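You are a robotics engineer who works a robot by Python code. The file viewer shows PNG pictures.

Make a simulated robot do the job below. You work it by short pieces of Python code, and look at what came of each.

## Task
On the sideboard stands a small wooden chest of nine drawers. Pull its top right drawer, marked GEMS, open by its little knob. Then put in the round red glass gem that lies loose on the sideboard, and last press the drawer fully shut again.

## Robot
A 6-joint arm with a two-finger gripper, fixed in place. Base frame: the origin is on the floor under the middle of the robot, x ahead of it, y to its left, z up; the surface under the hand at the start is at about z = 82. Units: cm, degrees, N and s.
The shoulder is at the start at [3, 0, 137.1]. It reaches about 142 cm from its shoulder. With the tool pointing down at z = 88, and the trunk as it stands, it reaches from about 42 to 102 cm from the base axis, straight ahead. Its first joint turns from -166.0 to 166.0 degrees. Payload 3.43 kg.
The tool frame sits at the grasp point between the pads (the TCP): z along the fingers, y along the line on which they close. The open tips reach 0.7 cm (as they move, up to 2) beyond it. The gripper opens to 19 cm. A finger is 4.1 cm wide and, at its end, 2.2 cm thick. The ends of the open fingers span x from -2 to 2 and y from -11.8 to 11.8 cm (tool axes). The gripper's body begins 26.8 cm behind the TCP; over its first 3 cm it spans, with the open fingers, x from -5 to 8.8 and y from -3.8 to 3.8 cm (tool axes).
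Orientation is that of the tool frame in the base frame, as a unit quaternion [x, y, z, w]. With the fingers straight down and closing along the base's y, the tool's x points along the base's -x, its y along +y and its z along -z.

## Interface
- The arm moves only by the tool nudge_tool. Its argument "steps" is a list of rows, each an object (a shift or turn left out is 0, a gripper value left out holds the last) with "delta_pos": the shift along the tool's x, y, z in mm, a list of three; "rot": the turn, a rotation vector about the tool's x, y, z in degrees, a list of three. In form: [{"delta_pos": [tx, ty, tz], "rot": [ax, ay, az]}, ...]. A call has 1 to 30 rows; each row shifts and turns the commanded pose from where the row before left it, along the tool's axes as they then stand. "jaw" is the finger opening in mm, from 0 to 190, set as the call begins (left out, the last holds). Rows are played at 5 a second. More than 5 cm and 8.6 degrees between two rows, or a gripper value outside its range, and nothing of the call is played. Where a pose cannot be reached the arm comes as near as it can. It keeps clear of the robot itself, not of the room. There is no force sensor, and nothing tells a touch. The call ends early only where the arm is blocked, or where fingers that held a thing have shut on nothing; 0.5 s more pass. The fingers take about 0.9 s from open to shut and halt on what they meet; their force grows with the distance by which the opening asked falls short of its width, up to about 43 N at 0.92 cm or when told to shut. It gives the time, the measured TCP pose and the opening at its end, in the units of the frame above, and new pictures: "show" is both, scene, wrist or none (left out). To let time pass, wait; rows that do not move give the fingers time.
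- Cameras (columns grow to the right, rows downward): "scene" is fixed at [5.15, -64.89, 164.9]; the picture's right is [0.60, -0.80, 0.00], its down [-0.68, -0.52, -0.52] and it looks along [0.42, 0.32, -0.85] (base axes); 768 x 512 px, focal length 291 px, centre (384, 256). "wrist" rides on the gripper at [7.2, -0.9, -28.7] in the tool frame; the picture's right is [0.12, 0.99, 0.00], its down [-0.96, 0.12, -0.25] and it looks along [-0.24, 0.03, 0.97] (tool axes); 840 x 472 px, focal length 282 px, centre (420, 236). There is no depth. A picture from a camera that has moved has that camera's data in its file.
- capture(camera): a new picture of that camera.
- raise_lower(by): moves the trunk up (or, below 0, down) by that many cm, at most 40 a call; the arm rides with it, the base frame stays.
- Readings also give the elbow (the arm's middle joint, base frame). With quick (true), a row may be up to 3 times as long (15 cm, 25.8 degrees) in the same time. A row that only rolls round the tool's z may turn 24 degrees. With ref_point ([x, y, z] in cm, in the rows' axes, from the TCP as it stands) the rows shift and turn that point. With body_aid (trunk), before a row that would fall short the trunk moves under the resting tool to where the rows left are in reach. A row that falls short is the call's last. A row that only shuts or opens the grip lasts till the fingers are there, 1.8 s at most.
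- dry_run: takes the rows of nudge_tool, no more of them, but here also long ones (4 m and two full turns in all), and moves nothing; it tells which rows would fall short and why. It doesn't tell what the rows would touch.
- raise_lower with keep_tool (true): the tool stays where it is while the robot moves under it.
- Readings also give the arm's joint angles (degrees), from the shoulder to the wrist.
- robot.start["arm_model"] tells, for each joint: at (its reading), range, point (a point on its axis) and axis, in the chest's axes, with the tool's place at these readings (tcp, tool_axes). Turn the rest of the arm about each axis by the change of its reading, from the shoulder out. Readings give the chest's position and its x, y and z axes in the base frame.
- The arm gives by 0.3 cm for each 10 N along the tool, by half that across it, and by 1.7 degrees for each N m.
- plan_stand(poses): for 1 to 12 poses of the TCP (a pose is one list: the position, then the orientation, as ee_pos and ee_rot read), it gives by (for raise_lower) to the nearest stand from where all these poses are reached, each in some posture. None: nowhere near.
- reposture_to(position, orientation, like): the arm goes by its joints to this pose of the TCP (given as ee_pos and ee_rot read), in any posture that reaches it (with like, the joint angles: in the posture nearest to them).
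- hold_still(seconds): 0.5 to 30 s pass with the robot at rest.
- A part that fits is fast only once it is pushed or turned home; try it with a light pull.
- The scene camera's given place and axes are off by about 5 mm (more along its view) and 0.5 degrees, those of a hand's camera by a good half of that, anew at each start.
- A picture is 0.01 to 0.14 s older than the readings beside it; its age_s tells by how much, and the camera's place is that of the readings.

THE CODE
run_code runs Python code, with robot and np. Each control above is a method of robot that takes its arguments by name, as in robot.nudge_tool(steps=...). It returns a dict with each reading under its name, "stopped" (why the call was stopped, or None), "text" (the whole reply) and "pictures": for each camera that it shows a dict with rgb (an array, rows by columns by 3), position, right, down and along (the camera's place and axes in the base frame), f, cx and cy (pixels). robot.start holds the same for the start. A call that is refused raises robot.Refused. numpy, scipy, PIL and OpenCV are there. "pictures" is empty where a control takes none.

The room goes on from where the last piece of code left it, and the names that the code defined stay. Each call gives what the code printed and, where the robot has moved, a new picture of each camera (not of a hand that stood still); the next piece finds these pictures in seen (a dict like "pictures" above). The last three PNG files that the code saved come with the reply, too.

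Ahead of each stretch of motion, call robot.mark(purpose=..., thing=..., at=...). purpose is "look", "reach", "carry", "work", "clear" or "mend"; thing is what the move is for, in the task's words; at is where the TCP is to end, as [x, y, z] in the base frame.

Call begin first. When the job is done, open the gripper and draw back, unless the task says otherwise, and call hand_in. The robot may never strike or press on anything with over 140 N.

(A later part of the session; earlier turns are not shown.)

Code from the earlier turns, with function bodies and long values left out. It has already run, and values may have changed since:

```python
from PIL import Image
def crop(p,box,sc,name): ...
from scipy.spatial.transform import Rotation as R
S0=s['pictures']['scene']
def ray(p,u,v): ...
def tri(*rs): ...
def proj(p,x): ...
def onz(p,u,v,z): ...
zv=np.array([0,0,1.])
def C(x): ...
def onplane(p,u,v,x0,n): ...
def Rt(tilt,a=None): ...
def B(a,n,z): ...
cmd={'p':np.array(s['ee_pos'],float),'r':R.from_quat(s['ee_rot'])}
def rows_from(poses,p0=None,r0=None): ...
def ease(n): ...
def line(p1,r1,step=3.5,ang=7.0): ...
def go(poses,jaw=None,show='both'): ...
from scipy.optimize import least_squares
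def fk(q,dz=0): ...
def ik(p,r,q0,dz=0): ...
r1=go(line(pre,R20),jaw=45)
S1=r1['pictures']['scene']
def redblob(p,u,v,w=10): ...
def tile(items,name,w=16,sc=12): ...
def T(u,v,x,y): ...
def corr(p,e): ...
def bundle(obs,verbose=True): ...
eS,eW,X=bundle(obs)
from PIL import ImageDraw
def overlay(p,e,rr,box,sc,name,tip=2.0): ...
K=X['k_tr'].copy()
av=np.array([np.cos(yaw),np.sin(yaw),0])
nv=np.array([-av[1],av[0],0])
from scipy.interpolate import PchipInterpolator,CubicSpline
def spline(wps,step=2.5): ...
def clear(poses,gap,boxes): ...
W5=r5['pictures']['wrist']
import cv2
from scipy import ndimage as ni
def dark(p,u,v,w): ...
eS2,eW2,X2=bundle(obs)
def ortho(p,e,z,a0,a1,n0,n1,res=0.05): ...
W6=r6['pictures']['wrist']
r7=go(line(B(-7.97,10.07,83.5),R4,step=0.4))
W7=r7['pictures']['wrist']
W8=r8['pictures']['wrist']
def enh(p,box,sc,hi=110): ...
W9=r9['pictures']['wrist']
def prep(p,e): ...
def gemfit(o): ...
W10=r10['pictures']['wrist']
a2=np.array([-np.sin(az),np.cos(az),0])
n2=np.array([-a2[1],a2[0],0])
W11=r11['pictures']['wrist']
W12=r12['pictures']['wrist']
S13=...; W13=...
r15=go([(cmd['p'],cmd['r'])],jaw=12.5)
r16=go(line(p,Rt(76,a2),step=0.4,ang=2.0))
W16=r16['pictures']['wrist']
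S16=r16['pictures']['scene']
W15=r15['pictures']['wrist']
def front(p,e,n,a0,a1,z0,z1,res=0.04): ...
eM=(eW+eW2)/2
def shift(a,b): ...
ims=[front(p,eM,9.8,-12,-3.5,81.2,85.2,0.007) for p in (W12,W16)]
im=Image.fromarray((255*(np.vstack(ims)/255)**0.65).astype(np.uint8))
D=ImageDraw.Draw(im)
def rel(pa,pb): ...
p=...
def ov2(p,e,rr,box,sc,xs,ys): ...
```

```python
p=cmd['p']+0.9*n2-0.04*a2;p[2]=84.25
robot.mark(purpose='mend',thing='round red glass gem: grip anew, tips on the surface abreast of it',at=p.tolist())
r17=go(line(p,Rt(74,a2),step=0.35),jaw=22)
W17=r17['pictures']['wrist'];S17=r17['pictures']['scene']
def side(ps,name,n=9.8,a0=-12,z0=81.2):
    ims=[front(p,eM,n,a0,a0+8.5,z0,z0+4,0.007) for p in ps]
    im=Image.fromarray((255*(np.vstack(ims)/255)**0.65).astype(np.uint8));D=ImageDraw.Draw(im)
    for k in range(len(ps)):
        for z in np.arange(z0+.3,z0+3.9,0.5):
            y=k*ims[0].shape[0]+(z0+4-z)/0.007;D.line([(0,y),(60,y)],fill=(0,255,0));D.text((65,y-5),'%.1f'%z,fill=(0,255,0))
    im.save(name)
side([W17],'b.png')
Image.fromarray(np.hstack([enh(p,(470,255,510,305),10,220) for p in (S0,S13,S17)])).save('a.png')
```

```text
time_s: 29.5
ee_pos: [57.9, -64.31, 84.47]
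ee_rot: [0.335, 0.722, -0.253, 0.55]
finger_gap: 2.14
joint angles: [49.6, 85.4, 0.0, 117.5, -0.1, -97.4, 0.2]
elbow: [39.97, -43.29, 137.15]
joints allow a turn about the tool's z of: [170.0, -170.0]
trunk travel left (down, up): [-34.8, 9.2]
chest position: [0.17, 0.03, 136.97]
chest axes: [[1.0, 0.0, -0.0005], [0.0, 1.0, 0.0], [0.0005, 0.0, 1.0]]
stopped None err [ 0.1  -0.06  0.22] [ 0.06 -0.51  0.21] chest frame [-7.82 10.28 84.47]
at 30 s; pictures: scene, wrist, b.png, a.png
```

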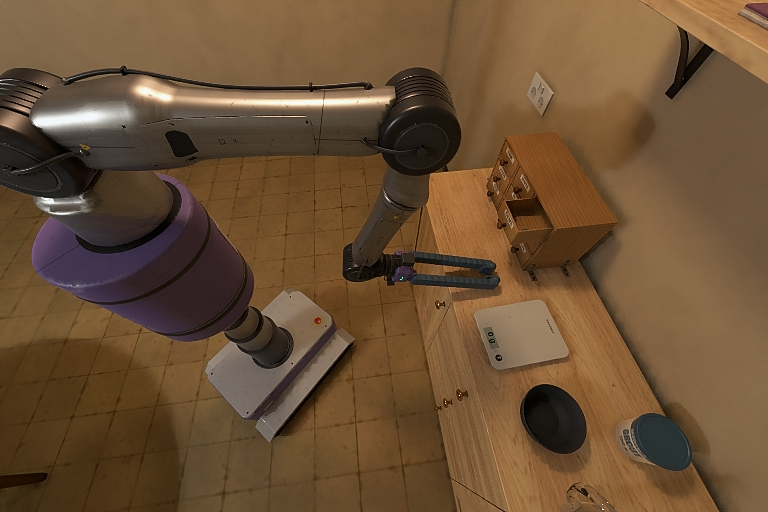

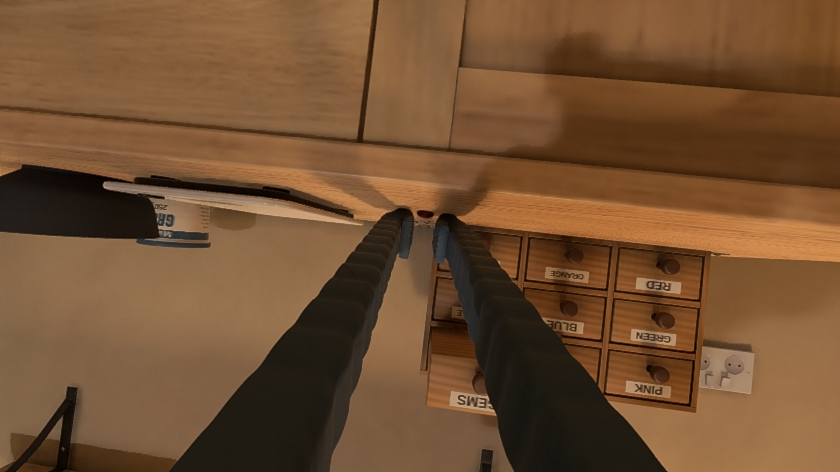

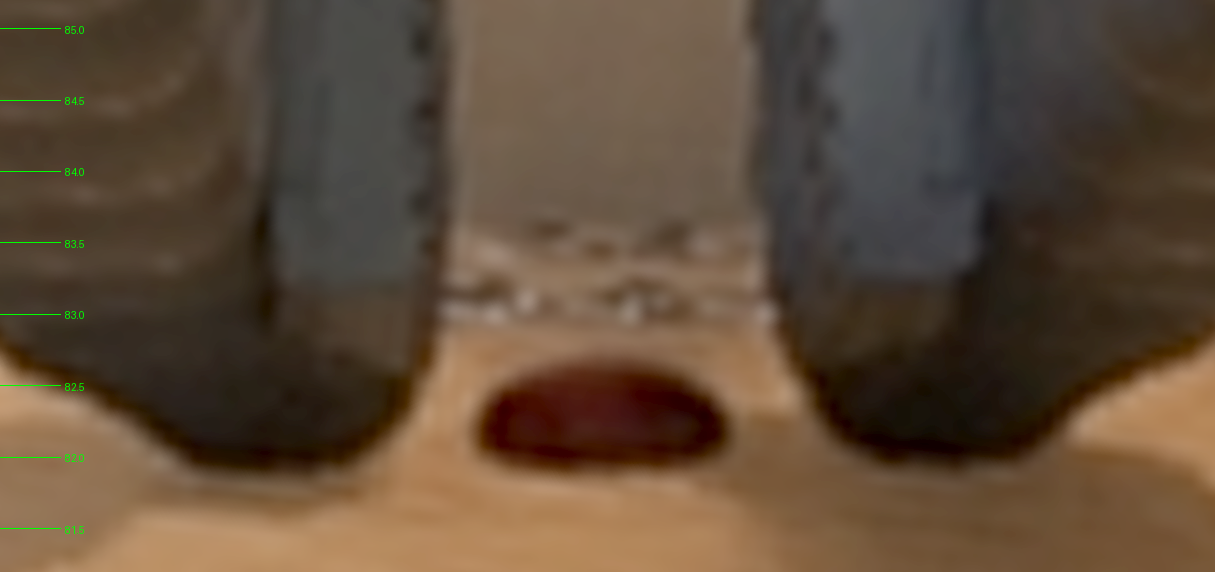

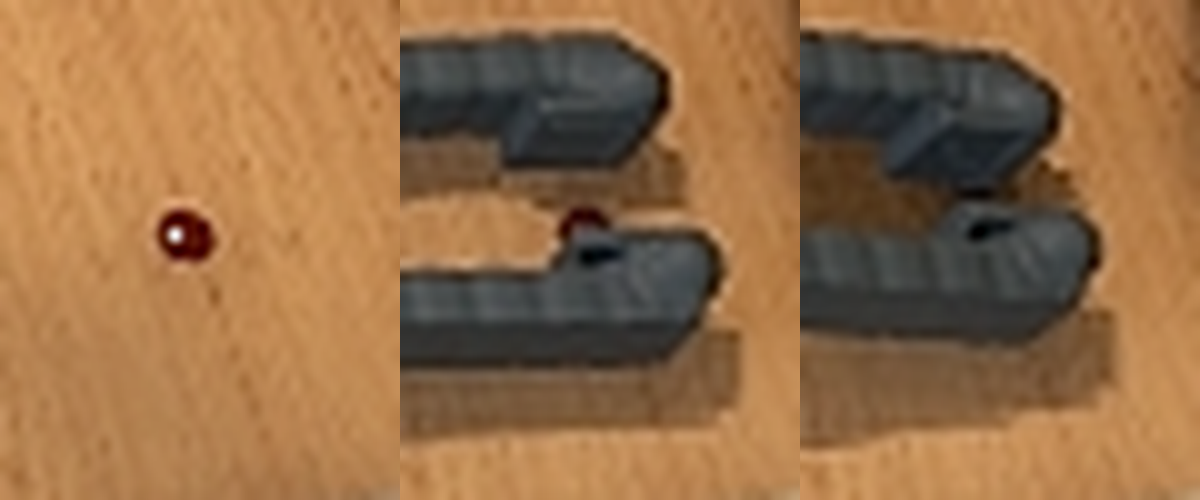

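```python
r18=go([(cmd['p'],cmd['r'])],jaw=7)
W18=r18['pictures']['wrist'];S18=r18['pictures']['scene']
side([W17,W18],'b.png')
```

```text
time_s: 30.1
ee_pos: [57.82, -64.25, 84.51]
ee_rot: [0.334, 0.724, -0.253, 0.548]
finger_gap: 1.06
joint angles: [49.6, 85.1, 0.0, 117.8, -0.1, -97.1, 0.0]
elbow: [39.93, -43.46, 137.43]
joints allow a turn about the tool's z of: [170.0, -170.0]
trunk travel left (down, up): [-34.8, 9.2]
chest position: [0.17, 0.03, 136.97]
chest axes: [[1.0, 0.0, -0.0005], [0.0, 1.0, 0.0], [0.0005, 0.0, 1.0]]
stopped None err [ 0.02 -0.    0.26] [ 0.02 -0.25 -0.01] chest frame [-7.83 10.38 84.51]
at 30 s; pictures: scene, wrist, b.png
```

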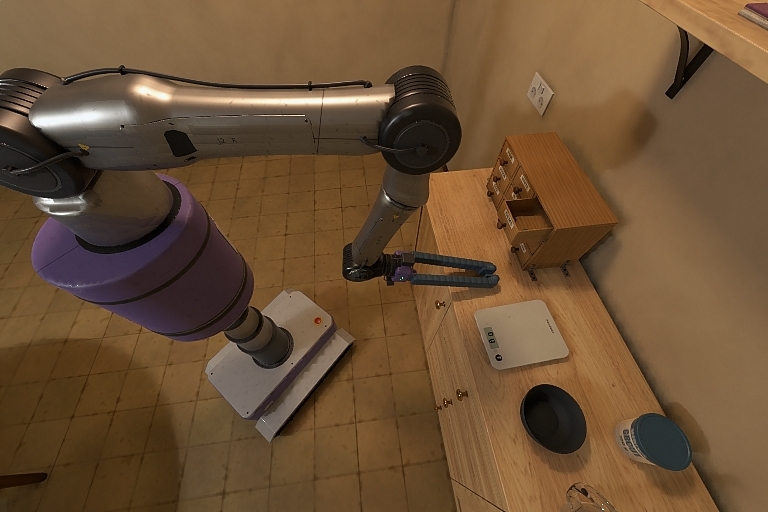

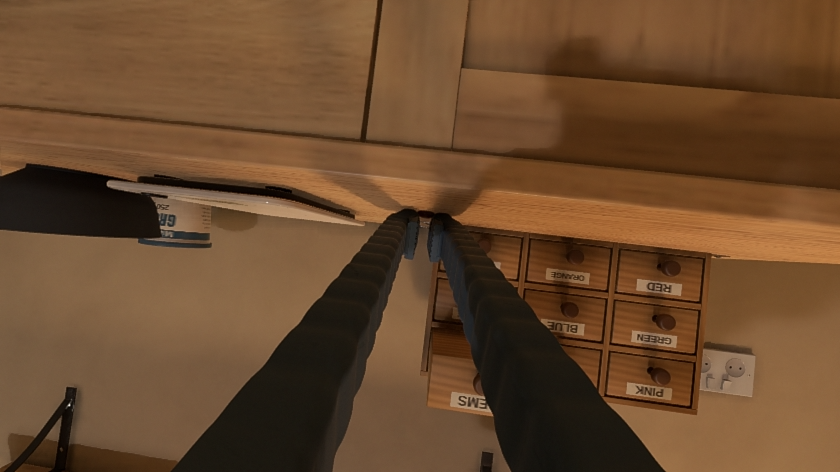

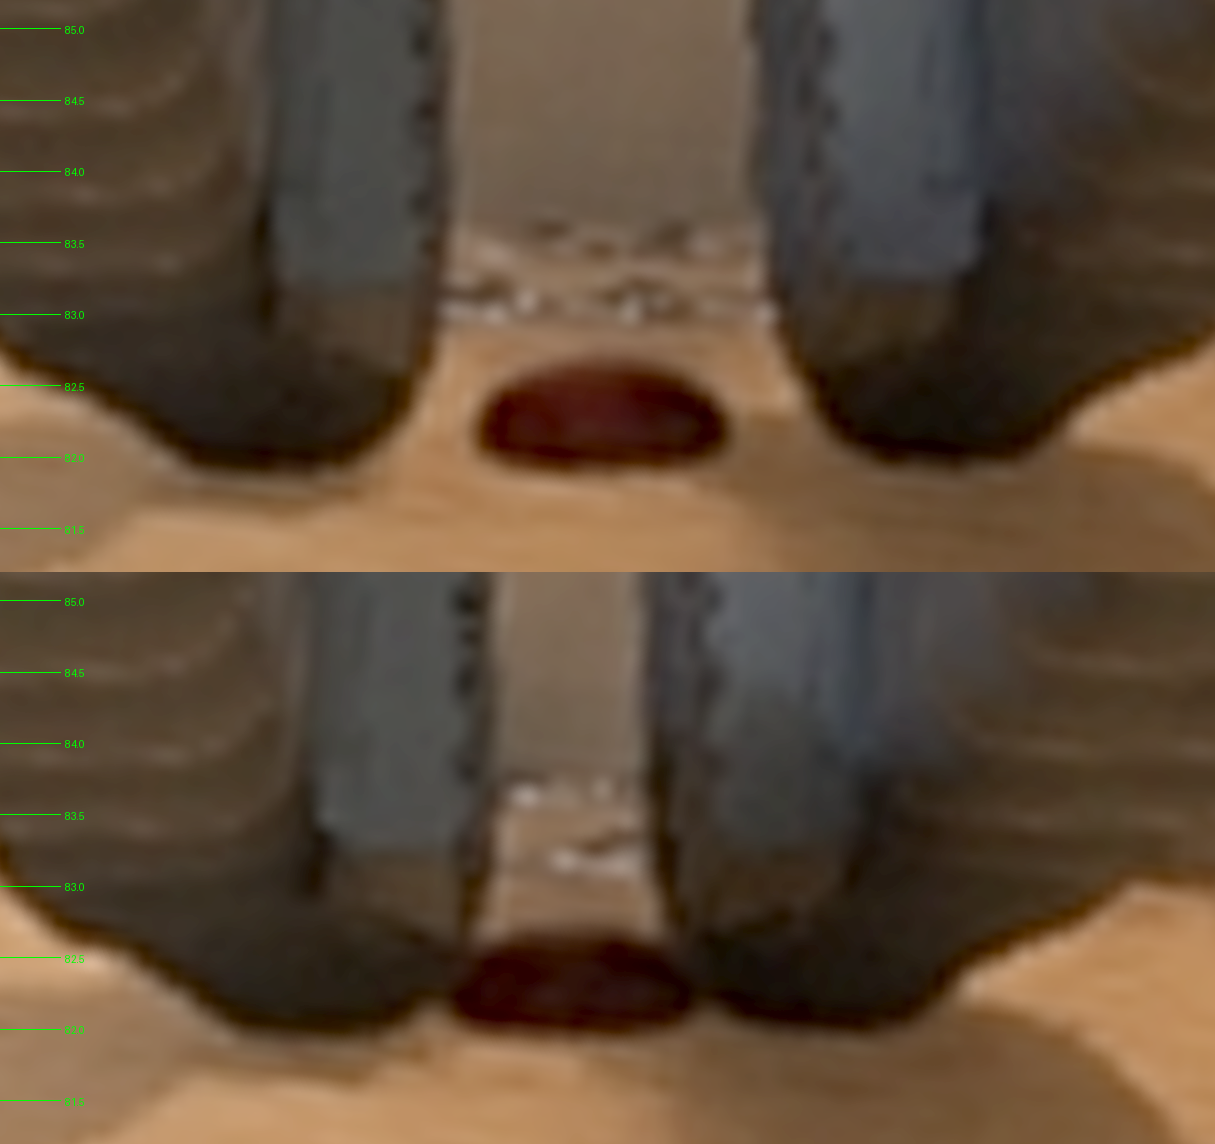

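```python
p=cmd['p']+[0,0,1.1]
robot.mark(purpose='carry',thing='round red glass gem',at=B(0,2.5,99).tolist())
r19=go(line(p,cmd['r'],step=0.25))
W19=r19['pictures']['wrist'];S19=r19['pictures']['scene']
side([W18,W19],'b.png')
```

```text
time_s: 31.8
ee_pos: [57.91, -64.15, 85.42]
ee_rot: [0.334, 0.726, -0.249, 0.547]
finger_gap: 0.72
joint angles: [49.5, 84.1, 0.0, 118.8, -0.1, -96.8, 0.2]
elbow: [39.99, -43.61, 138.34]
joints allow a turn about the tool's z of: [170.0, -170.0]
trunk travel left (down, up): [-34.8, 9.2]
chest position: [0.2, 0.01, 136.96]
chest axes: [[1.0, 0.0, -0.0007], [0.0, 1.0, 0.0001], [0.0007, -0.0001, 1.0]]
stopped None err [0.11 0.1  0.07] [-0.34  0.11  0.13] chest frame [-7.7  10.39 85.42]
at 32 s; pictures: scene, wrist, b.png
```

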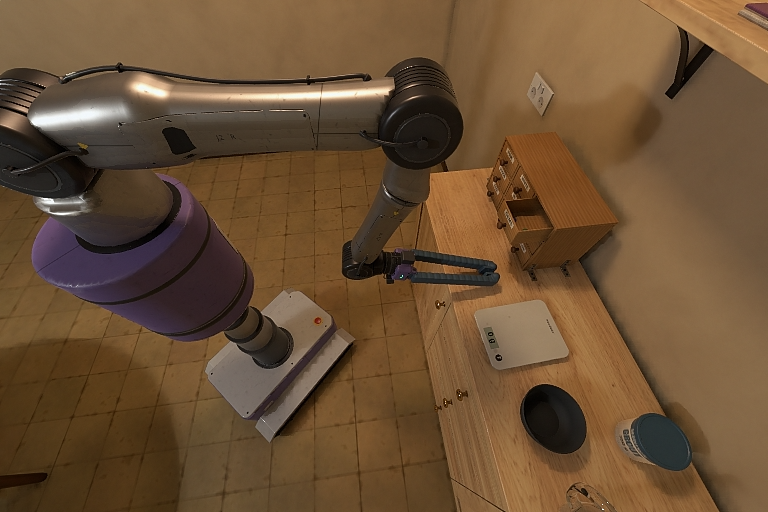

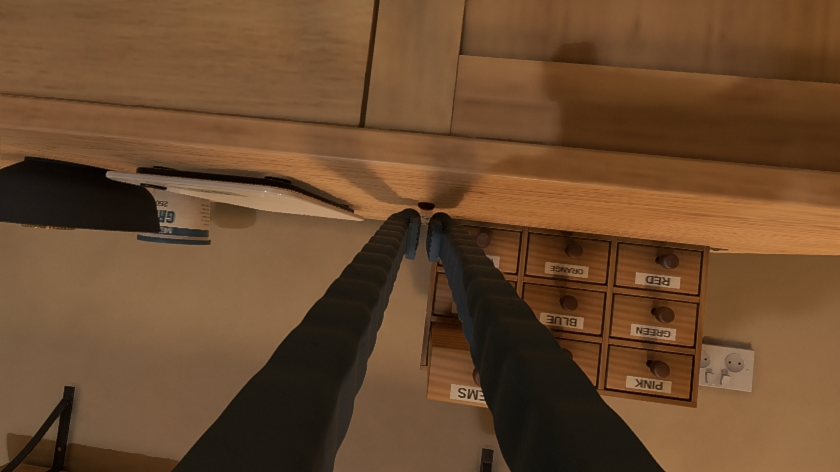

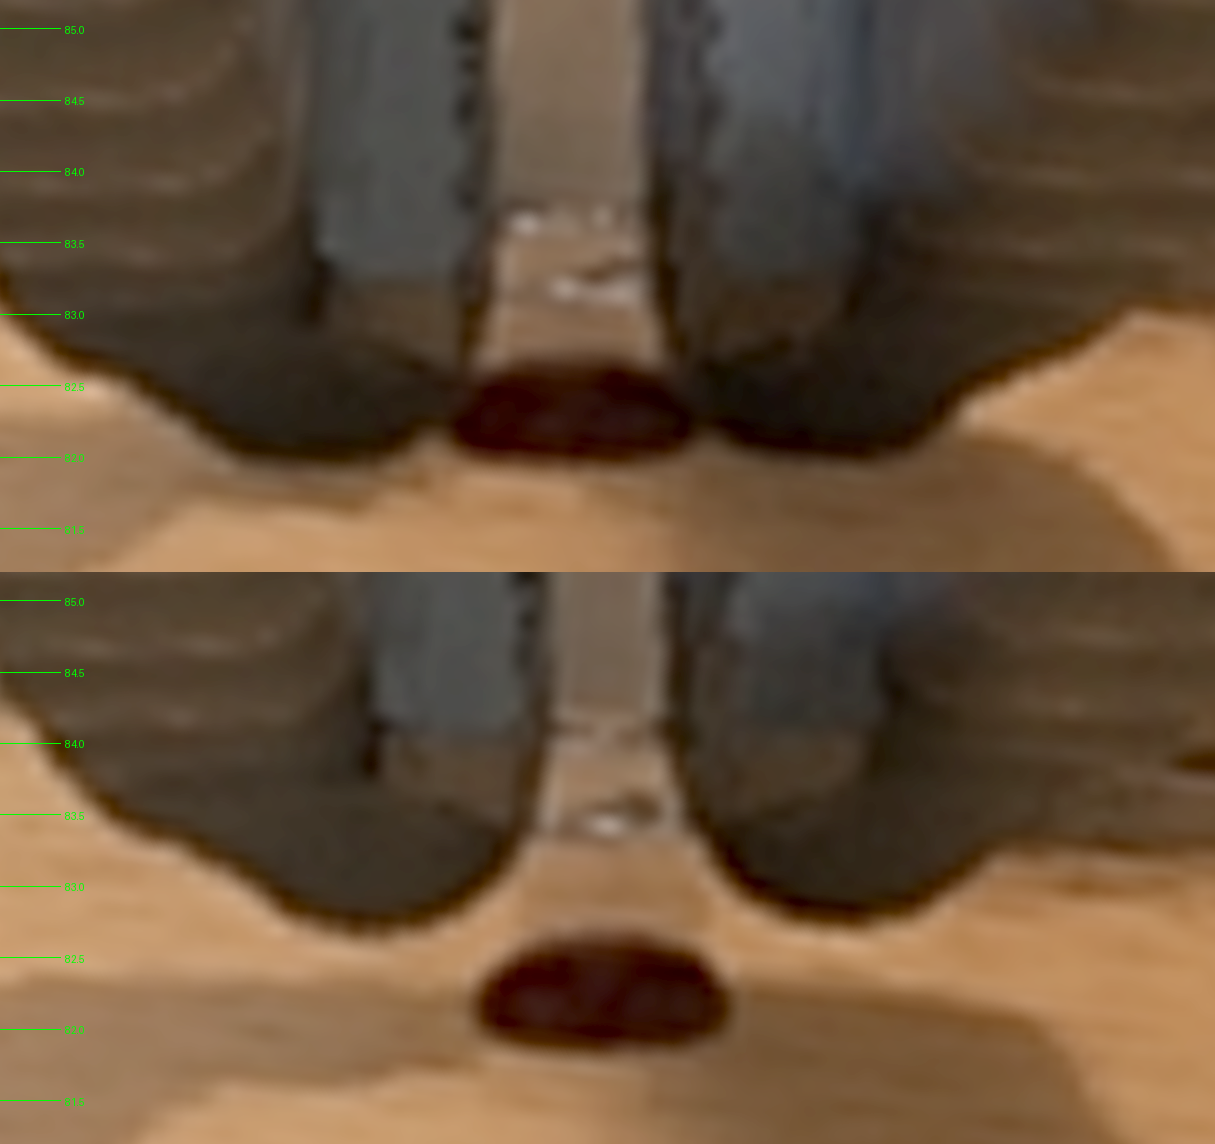

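```python
ims=[]
for p in (W5,W7,W11):
    o=ortho(p,eM,82.0,-20,20,20,27,0.03);ims.append(o)
    g=ni.gaussian_filter(o[...,0].astype(float),(1,15));d=np.diff(g,axis=0);i=d.argmin(0);A=-20+np.arange(o.shape[1])*0.03;N=20+(i+.5)*0.03
    m=abs(N-np.median(N))<0.3;c=np.polyfit(A[m],N[m],1);print('edge slope deg %.2f, n at a=-7: %.2f'%(np.degrees(c[0]),np.polyval(c,-7)))
Image.fromarray(np.vstack(ims)).save('a.png')
Image.fromarray(np.vstack([front(p,eM,23.2,-14,2,78.5,83.5,0.015) for p in (W13,W17,W19)])).save('b.png')
def RP(th,psi,gam):
    th,psi,gam=np.radians([th,psi,gam])
    zh=-np.cos(gam)*av-np.sin(gam)*nv;yh=np.sin(gam)*av-np.cos(gam)*nv
    y=np.cos(psi)*yh+np.sin(psi)*zv;d=-np.cos(psi)*zv+np.sin(psi)*yh
    z=np.sin(th)*zh+np.cos(th)*d
    return R.from_matrix(np.column_stack([np.cross(y,z),y,z]))
print((RP(74,0,85.62).inv()*cmd['r']).as_rotvec(degrees=True))
q=np.array(r19['joint angles'])
for x,r in [(B(-8,7.5,84.5),RP(68,0,85.6)),(B(-7,20,84.5),RP(68,0,85.6)),(B(-7,20,87),RP(72,5,60)),(B(-7,21,87),RP(76,12,35)),(B(-7,23,83.4),RP(80,25,10))]:
    q=ik(x,r,q);print(q)
for loc in ([8.8,0.8,-26.8],[8.8,3.8,-26.8],[4,3.8,-26.8],[7.2,-.9,-28.7],[0,0,-41.5]): print(loc,C(x+r.apply(loc)))
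```

```text
edge slope deg 0.02, n at a=-7: 22.98
edge slope deg -0.01, n at a=-7: 23.14
edge slope deg 0.02, n at a=-7: 23.05
[-0. -0. -0.]
[ 49.4   80.01  -0.   116.69   0.16 -84.68   0.02]
[  49.28   84.63   -0.    130.18    0.27 -102.78    0.14]
[ 26.84  82.26  -0.   124.15  43.83 -90.83  24.11]
[ 16.91  82.54   0.   105.69  78.42 -77.84  20.62]
[ 16.13  91.59   0.    76.19 106.31 -84.25  13.43]
[8.8, 0.8, -26.8] [20.92 25.46 80.1 ]
[8.8, 3.8, -26.8] [21.39 22.79 81.37]
[4, 3.8, -26.8] [20.22 24.61 85.65]
[7.2, -0.9, -28.7] [22.08 28.05 81.11]
[0, 0, -41.5] [32.72 33.1  89.93]
at 32 s; pictures: a.png, b.png
```

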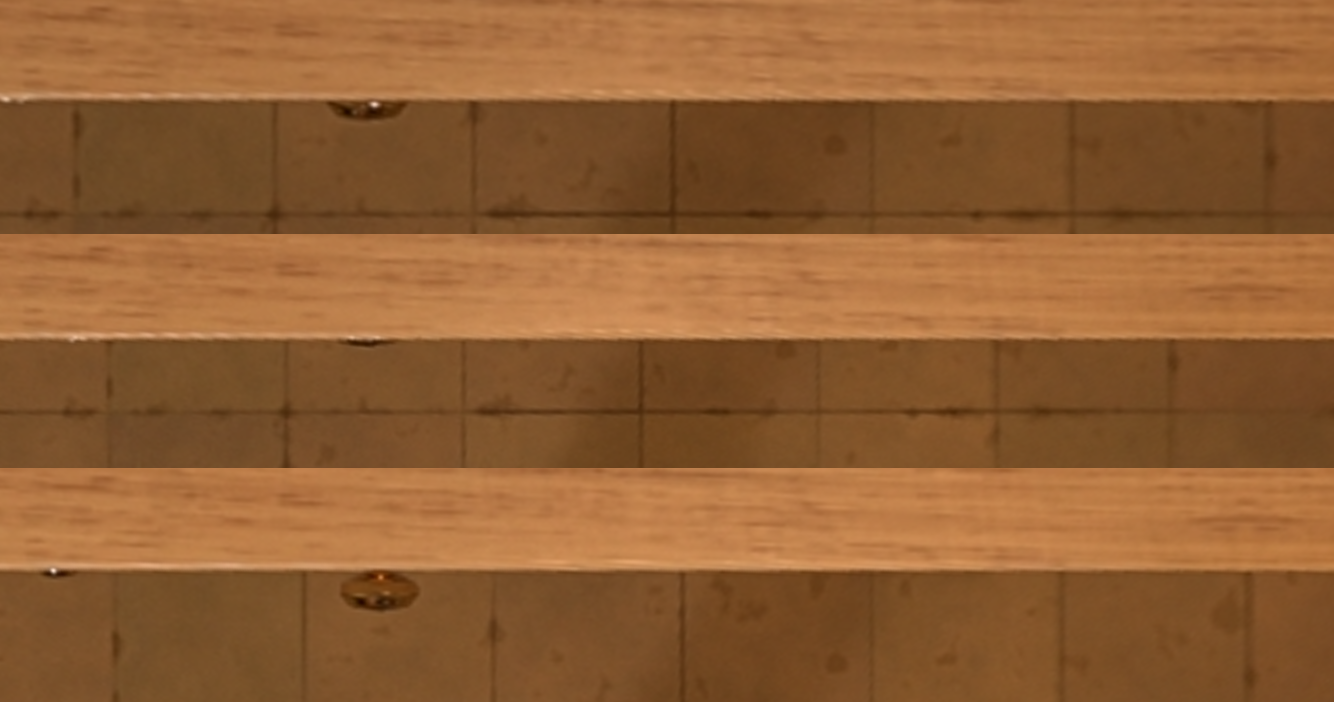

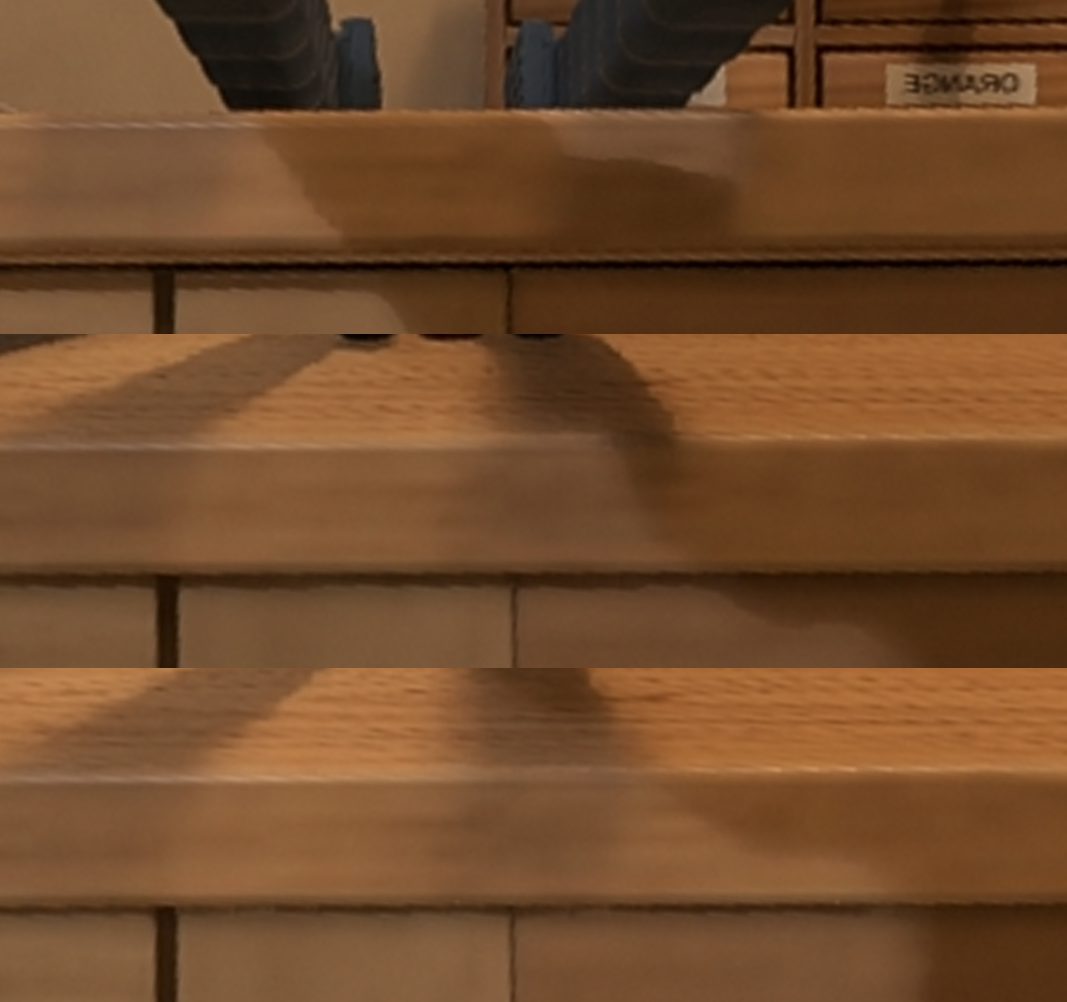

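```python
R68=Rt(68,a2)
p0=cmd['p'].copy();p1=p0-2.6*n2;p1[2]=84.35
robot.mark(purpose='mend',thing='round red glass gem: slide it near the front edge, where the pads can grip it',at=(p1+12.3*n2).tolist())
path=[]
for u in ease(7):
    x=p0+(p1-p0)*min(1,u*1.15);x[2]=p0[2]+(p1[2]-p0[2])*max(0,(u-0.35)/0.65)
    path.append((x,Rt(74-6*u,a2)))
r20=go(path,jaw=0)
W20=r20['pictures']['wrist'];S20=r20['pictures']['scene']
side([W20],'b.png')
```

```text
time_s: 33.5
ee_pos: [59.66, -66.18, 84.55]
ee_rot: [0.346, 0.752, -0.235, 0.509]
finger_gap: 0.0
joint angles: [49.5, 79.9, 0.0, 117.2, -0.1, -85.4, 0.0]
elbow: [39.83, -43.38, 142.68]
joints allow a turn about the tool's z of: [170.0, -170.0]
trunk travel left (down, up): [-34.8, 9.2]
chest position: [0.17, 0.02, 136.97]
chest axes: [[1.0, 0.0, -0.0005], [0.0, 1.0, 0.0001], [0.0005, -0.0001, 1.0]]
stopped None err [0.17 0.05 0.2 ] [-0.04 -0.22 -0.09] chest frame [-7.89  7.72 84.55]
at 34 s; pictures: scene, wrist, b.png
```

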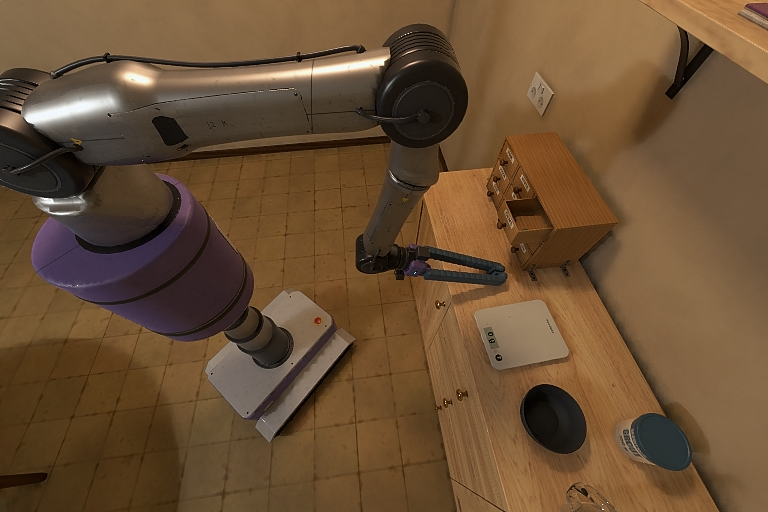

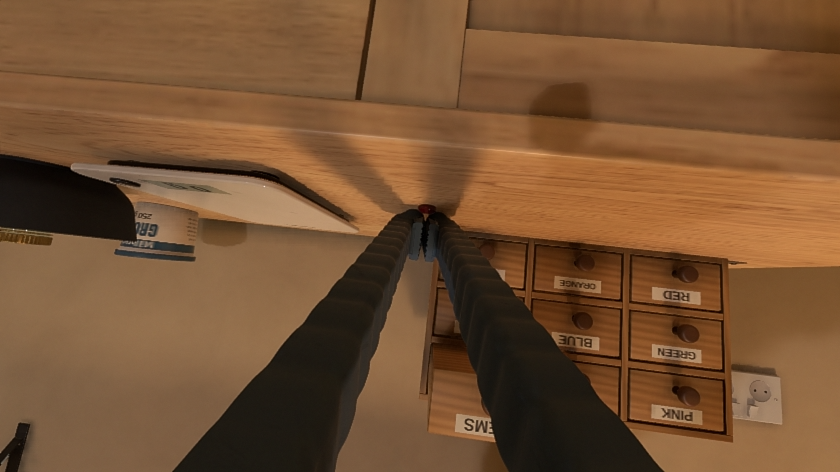

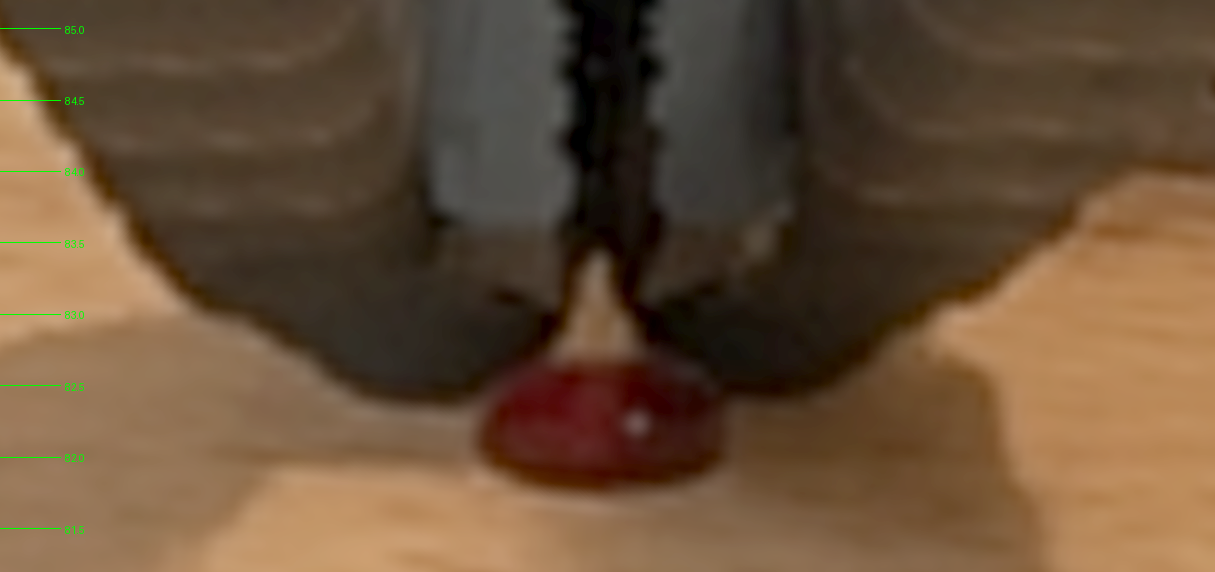

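```python
p1=cmd['p']+12.5*n2;p1[2]=84.3
path=line(p1,R68,step=1.1)
dr=robot.dry_run(steps=rows_from(path))['text'];print(dr)
if dr.startswith('every row'):
    r21=go(path)
    W21=r21['pictures']['wrist'];S21=r21['pictures']['scene']
    side([W21],'b.png',n=21.2,a0=-11.2,z0=80.7);crop(S21,(420,245,490,315),12,'a.png')
```

```text
every row is in reach
time_s: 37.0
ee_pos: [51.6, -56.81, 84.71]
ee_rot: [0.344, 0.75, -0.235, 0.514]
finger_gap: 0.0
joint angles: [49.6, 85.1, 0.0, 130.2, -0.1, -104.2, 0.0]
elbow: [40.08, -43.46, 137.46]
joints allow a turn about the tool's z of: [170.0, -170.0]
trunk travel left (down, up): [-34.8, 9.2]
chest position: [0.2, 0.01, 136.96]
chest axes: [[1.0, 0.0, -0.0007], [0.0, 1.0, 0.0001], [0.0007, -0.0001, 1.0]]
stopped None err [ 0.22 -0.09  0.41] [-0.3  -0.82 -0.05] chest frame [-6.99 20.04 84.71]
at 37 s; pictures: scene, wrist, b.png, a.png
```

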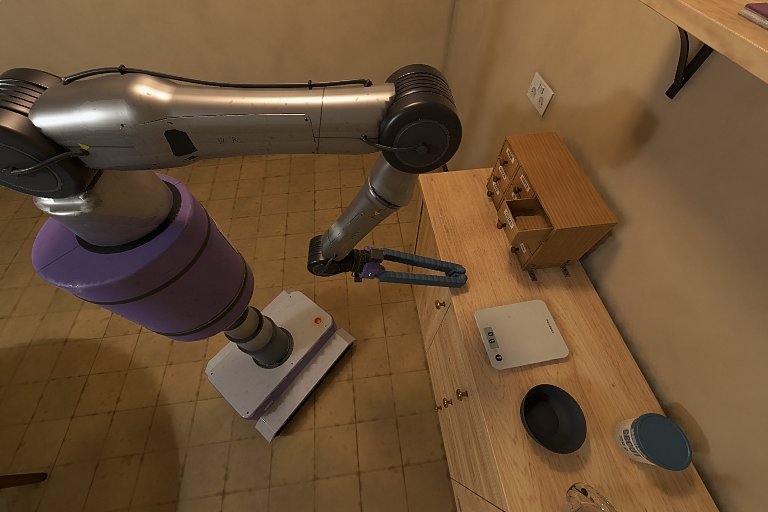

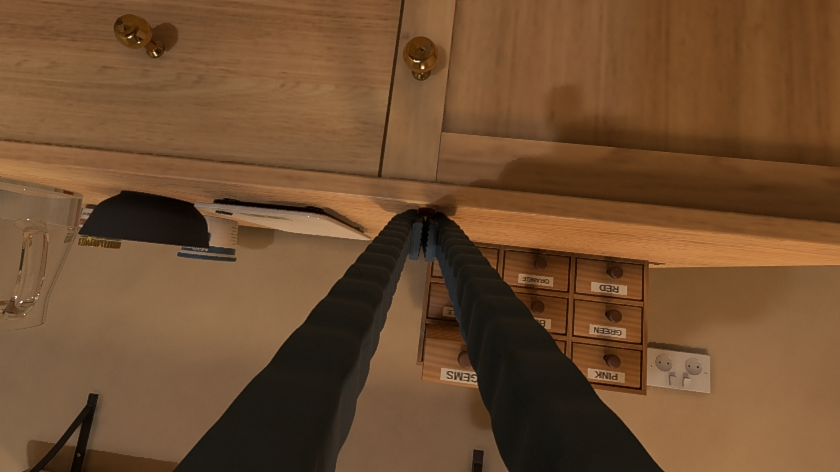

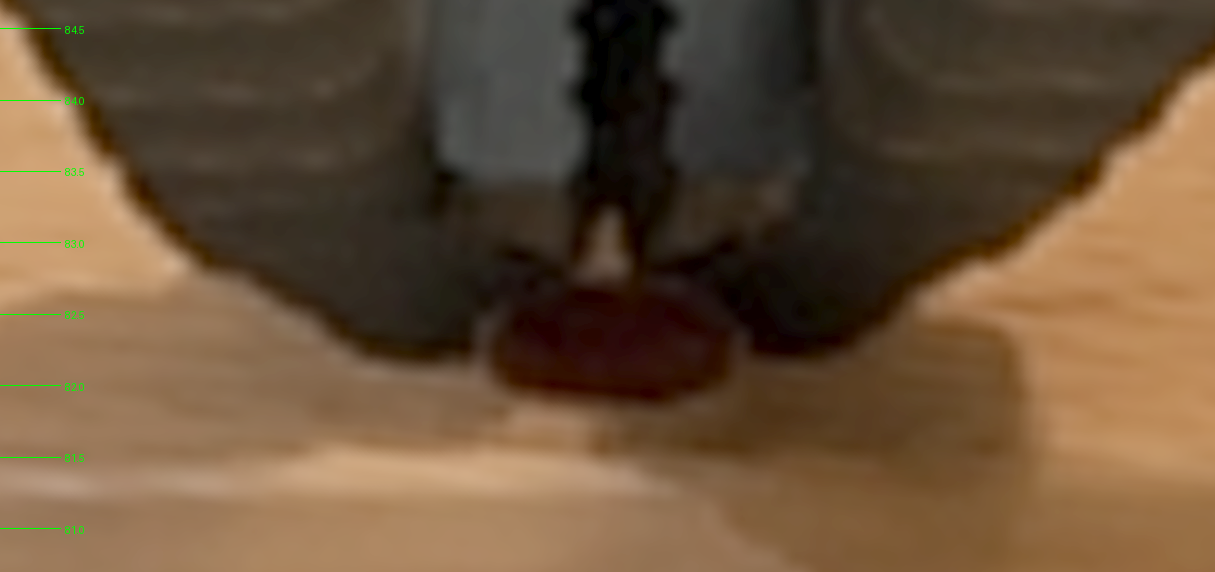

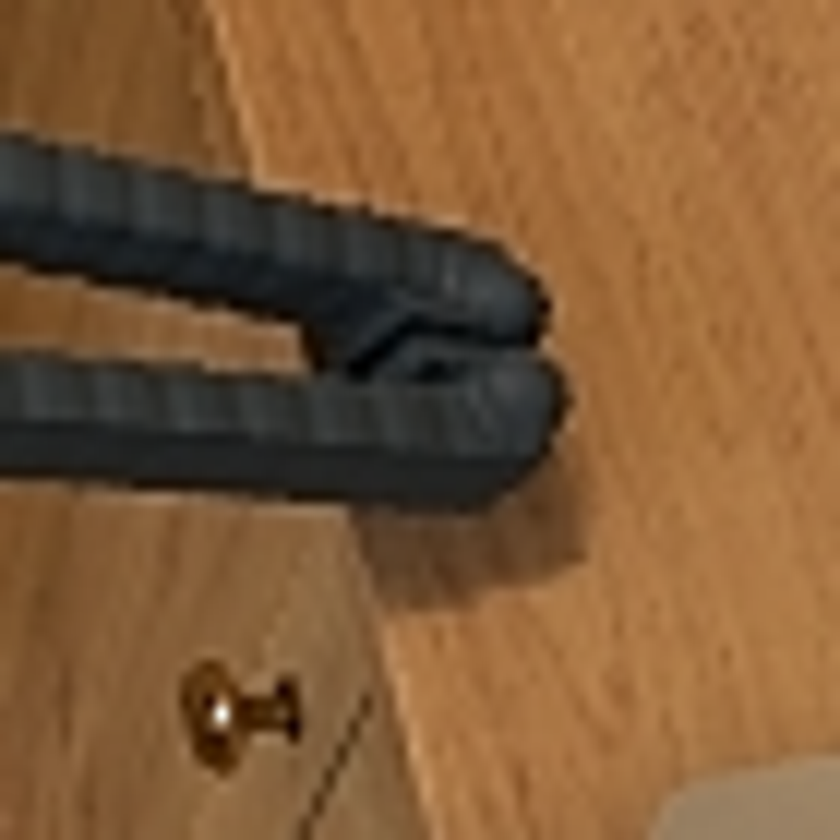

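```python
EDGE=23.05
def curve(wps,n):
    w=np.array(wps,float);f=PchipInterpolator(w[:,0],w[:,1:])
    return [(B(*x[:3]),RP(*x[3:])) for x in f(ease(n))]
c0=C(cmd['p'])
path=curve([(0,*c0,68,0,85.62),(0.1,c0[0],c0[1]-0.3,86.2,68,0,85.0),(0.25,-7,19.8,87.6,69,1,76),(0.6,-7,20.3,87.8,73,10,45),(1,-6.9,21.6,86.6,78,25,12)],24)
q=np.array(r21['joint angles'])
for x,r in path:
    q=ik(x,r,q);print(q,C(x+r.apply([8.8,0.8,-26.8])),C(x+r.apply([1.1,-3.5,.8])))
dr=robot.dry_run(steps=rows_from(path))['text'];print(dr)
if dr.startswith('every row'):
    robot.mark(purpose='mend',thing='round red glass gem: grip it from the side at the edge',at=B(-6.9,23,83.4).tolist())
    go(path[:5],show='none')
    r22=go(path[5:],jaw=44)
    W22=r22['pictures']['wrist'];S22=r22['pictures']['scene']
    crop(W22,(360,150,490,270),9,'b.png');crop(S22,(420,245,490,315),12,'a.png')
```

```text
[  49.44   84.58    0.    130.53    0.12 -103.08    0.04] [-4.13 48.21 86.54] [-10.6   20.15  83.34]
[  49.34   84.04    0.    130.93    0.3  -102.94    0.16] [-4.09 48.12 87.03] [-10.6   20.07  83.83]
[  49.12   83.42   -0.    131.38    0.7  -102.78    0.4 ] [-3.99 48.02 87.58] [-10.6   20.    84.38]
[  48.76   82.84   -0.    131.8     1.36 -102.61    0.8 ] [-3.83 47.93 88.1 ] [-10.6   19.94  84.9 ]
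[  47.41   82.37    0.    132.13    3.83 -102.52    2.42] [-3.18 47.79 88.55] [-10.58  19.95  85.4 ]
[  44.57   81.97   -0.    132.21    9.04 -102.17    5.83] [-1.82 47.52 88.89] [-10.54  20.06  85.87]
[  40.99   81.67    0.    131.81   15.66 -101.07   10.03] [-0.08 47.12 89.03] [-10.48  20.23  86.18]
[ 37.57  81.52  -0.   130.92  22.09 -99.3   13.9 ] [ 1.65 46.64 88.91] [-10.43  20.44  86.24]
[ 33.91  81.31   0.   129.54  29.1  -96.67  17.84] [ 3.62 45.97 88.72] [-10.35  20.71  86.24]
[ 30.21  81.01  -0.   127.59  36.5  -93.21  21.37] [ 5.78 45.06 88.48] [-10.25  21.02  86.21]
[ 26.77  80.68  -0.   125.05  44.   -89.29  23.99] [ 8.01 43.89 88.21] [-10.1   21.37  86.15]
[ 23.8   80.39  -0.   121.99  51.38 -85.41  25.42] [10.19 42.48 87.91] [-9.93 21.71 86.08]
[ 21.44  80.23  -0.   118.56  58.44 -82.05  25.72] [12.18 40.91 87.6 ] [-9.74 22.04 86.  ]
[ 19.69  80.23  -0.   114.98  64.96 -79.49  25.14] [13.91 39.26 87.3 ] [-9.55 22.32 85.91]
[ 18.4   80.45  -0.   111.27  71.08 -77.7   24.05] [15.42 37.57 86.98] [-9.35 22.59 85.77]
[ 17.47  80.87  -0.   107.41  76.85 -76.65  22.69] [16.73 35.85 86.61] [-9.15 22.85 85.59]
[ 16.83  81.48   0.   103.5   82.18 -76.25  21.24] [17.83 34.12 86.23] [-8.95 23.09 85.37]
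[ 16.44  82.22  -0.    99.64  86.99 -76.41  19.82] [18.73 32.44 85.84] [-8.75 23.3  85.14]
[ 16.23  83.06   0.    95.9   91.23 -76.99  18.53] [19.45 30.85 85.47] [-8.57 23.5  84.9 ]
[ 16.15  83.93   0.    92.38  94.87 -77.86  17.41] [20.   29.38 85.12] [-8.41 23.67 84.66]
[ 16.17  84.79  -0.    89.18  97.9  -78.87  16.48] [20.39 28.08 84.81] [-8.26 23.81 84.44]
[ 16.24  85.58  -0.    86.41 100.33 -79.88  15.75] [20.67 26.97 84.54] [-8.15 23.92 84.26]
[ 16.33  86.25   0.    84.16 102.16 -80.79  15.2 ] [20.84 26.09 84.33] [-8.06 24.01 84.1 ]
[ 16.4   86.74  -0.    82.54 103.42 -81.49  14.83] [20.95 25.47 84.19] [-7.99 24.07 83.99]
every row is in reach
time_s: 38.4
ee_pos: [51.62, -56.97, 86.86]
ee_rot: [0.358, 0.748, -0.241, 0.505]
finger_gap: 0.0
joint angles: [47.8, 82.0, 0.0, 132.5, 3.1, -102.4, 1.9]
elbow: [41.49, -42.37, 140.44]
joints allow a turn about the tool's z of: [170.0, -170.0]
trunk travel left (down, up): [-34.8, 9.2]
chest position: [0.17, 0.02, 136.96]
chest axes: [[1.0, 0.0, -0.0005], [0.0, 1.0, 0.0001], [0.0005, -0.0001, 1.0]]
stopped None err [-0.03 -0.    0.14] [-0.31  0.1  -0.17] chest frame [-7.09 19.92 86.86]
time_s: 42.5
ee_pos: [50.72, -55.6, 86.65]
ee_rot: [0.734, 0.239, -0.461, 0.438]
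finger_gap: 4.35
joint angles: [16.5, 86.4, 0.0, 82.5, 103.7, -81.5, 14.6]
elbow: [57.85, -16.32, 135.93]
joints allow a turn about the tool's z of: [150.0, -180.0]
trunk travel left (down, up): [-34.8, 9.2]
chest position: [0.24, 0.01, 136.95]
chest axes: [[1.0, 0.0, -0.0013], [0.0, 1.0, 0.0003], [0.0013, -0.0003, 1.0]]
stopped None err [0.15 0.04 0.05] [ 0.44 -0.01  0.09] chest frame [-6.76 21.52 86.65]
at 42 s; pictures: scene, wrist, b.png, a.png
```

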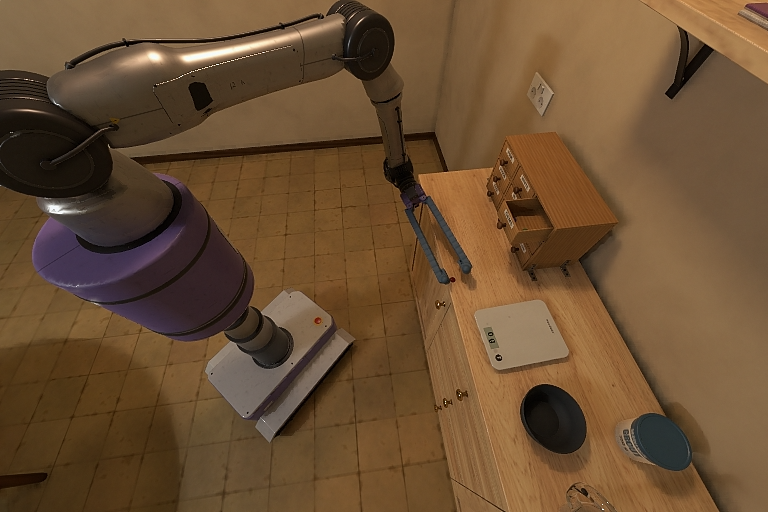

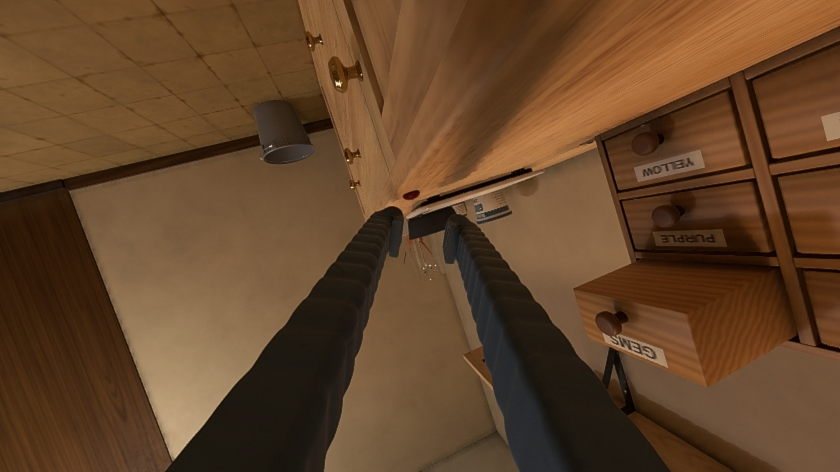

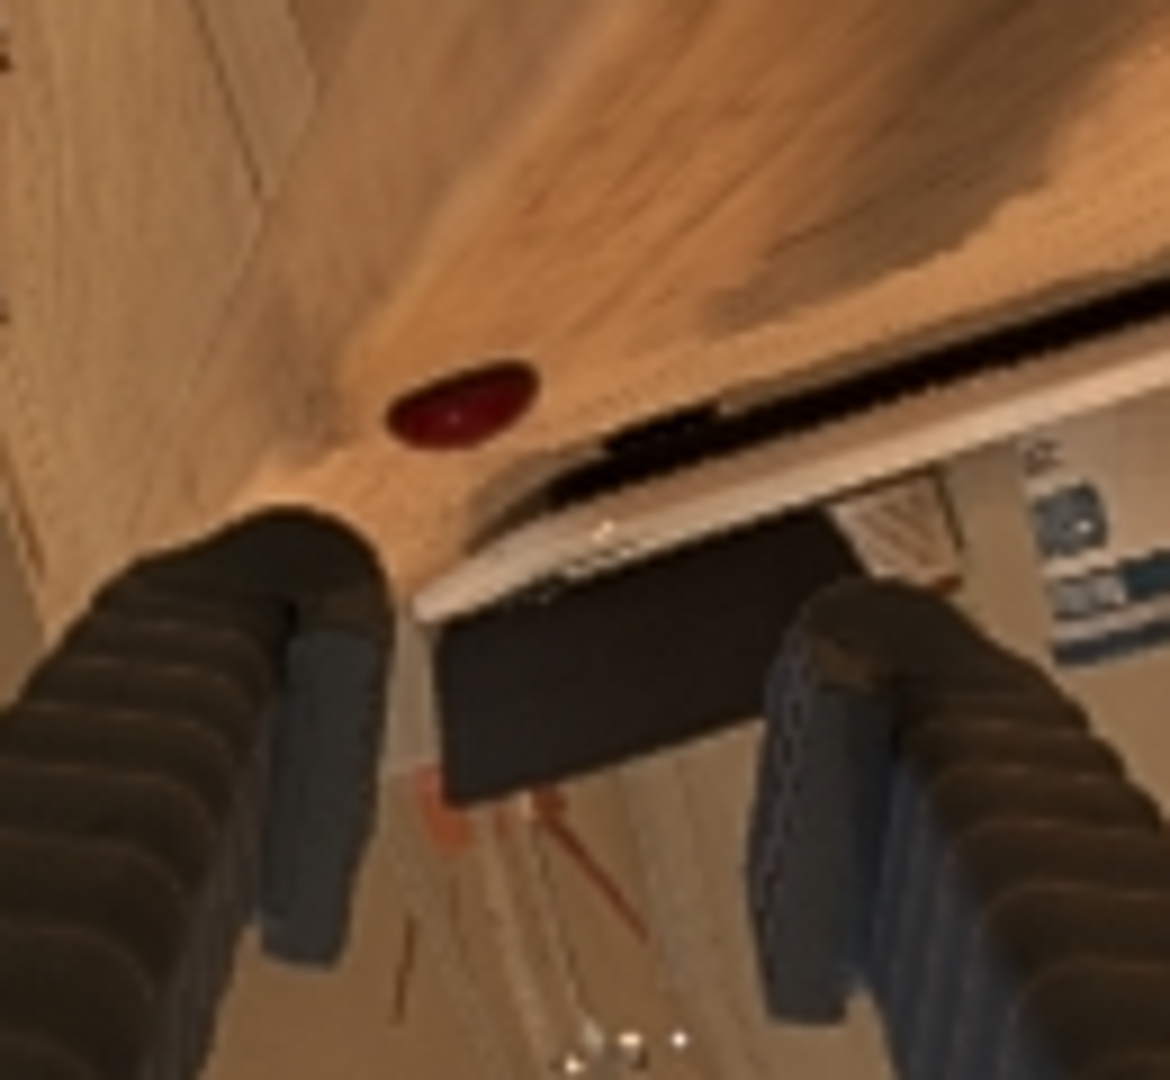

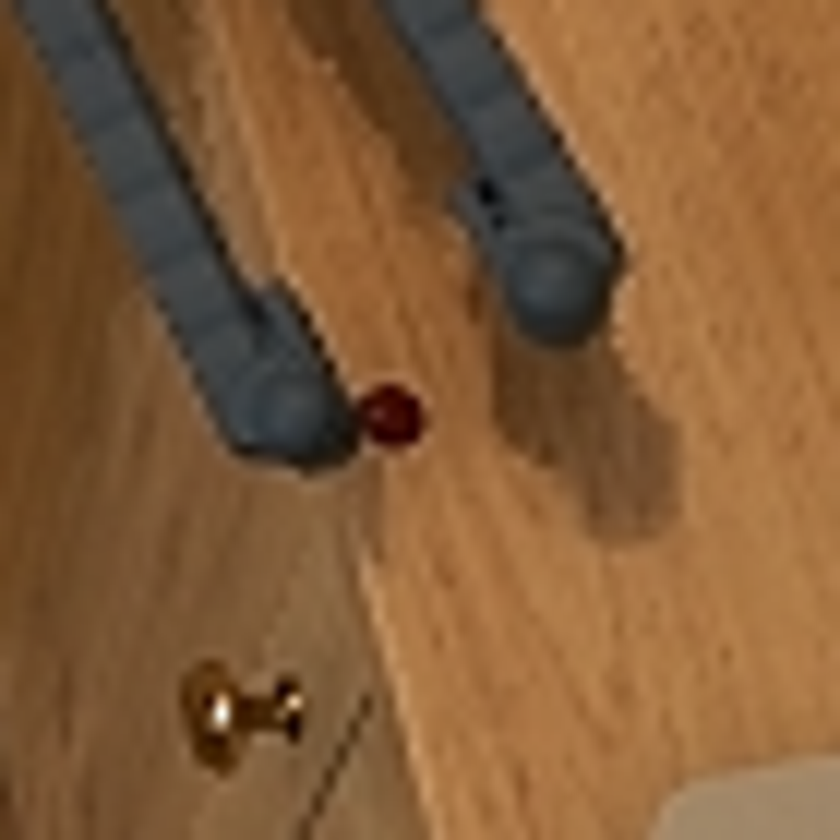

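```python
qs=corr(S22,eS);qw=corr(W22,eM)
gs=C(onz(qs,420+391/12,245+415/12,82.27));g0=C(onz(qs,488.6,278.69,82.27));print('gem scene',gs,'orig by scene',g0,'-> ',gs-g0+[-7.92,9.87,82.27])
x,e=tri(ray(qs,420+391/12,245+415/12),ray(qw,360+463/9,150+402/9));print(C(x),e)
def sect(ps,name,a=-6.9,n0=26.5,z0=79.8,w=9,h=5.2,res=0.008):
    ims=[]
    for p in ps:
        q=corr(p,eM);N,Z=np.meshgrid(np.arange(n0,n0-w,-res),np.arange(z0+h,z0,-res))
        Q=K+a*av+N[...,None]*nv;Q[...,2]=Z;d=Q-q['position'];zz=d@q['along']
        u=q['cx']+q['f']*(d@q['right'])/zz-.5;v=q['cy']+q['f']*(d@q['down'])/zz-.5
        im=Image.fromarray((255*(cv2.remap(np.asarray(p['rgb']).astype(np.uint8),u.astype(np.float32),v.astype(np.float32),cv2.INTER_CUBIC)/255)**0.7).astype(np.uint8));D=ImageDraw.Draw(im)
        for z in np.arange(np.ceil(z0),z0+h): y=(z0+h-z)/res;D.line([(0,y),(40,y)],fill=(0,255,0));D.text((45,y-5),'%d'%z,fill=(0,255,0))
        for n in np.arange(np.floor(n0),n0-w,-1): xx=(n0-n)/res;D.line([(xx,0),(xx,30)],fill=(0,255,0));D.text((xx+3,20),'%d'%n,fill=(0,255,0))
        xx,y=(n0-EDGE)/res,(z0+h-82)/res;D.line([(xx+40,y),(xx,y),(xx,y+250)],fill=(0,255,255))
        ims.append(np.asarray(im))
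    Image.fromarray(np.vstack(ims)).save(name)
def balls(rr):
    Rr=R.from_quat(rr['ee_rot']);g=rr['finger_gap']/2+1.2
    return [np.array(rr['ee_pos'])+Rr.apply([sx*1.1,sy*g,0.8]) for sx in (1,-1) for sy in (1,-1)]
def top(rr,name):
    p=rr['pictures']['scene'];q=corr(p,eS);box=(425,250,485,305);sc=16
    im=Image.fromarray(enh(p,box,sc,200));D=ImageDraw.Draw(im)
    for i,b in enumerate(balls(rr)):
        u=(proj(q,b)-box[:2])*sc;r=1.2*q['f']/((b-q['position'])@q['along'])*sc;D.ellipse([u[0]-r,u[1]-r,u[0]+r,u[1]+r],outline=(0,255,0) if i<2 else (255,255,0))
    D.line([tuple((proj(q,B(a,EDGE,82))-box[:2])*sc) for a in (-15,5)],fill=(0,255,255));im.save(name)
print([C(b) for b in balls(r22)[:2]])
sect([W22],'b.png',z0=81,h=7.5,n0=27,w=10);top(r22,'a.png')
```

```text
gem scene [-6.6  21.28 82.27] orig by scene [-7.75  9.88 82.27] ->  [-6.77 21.28 82.27]
[-6.67 21.34 82.39] [0.023488208837767824, 0.02348820883775995]
[array([-6.59, 17.9 , 86.95]), array([-7.81, 23.9 , 84.1 ])]
at 42 s; pictures: b.png, a.png
```

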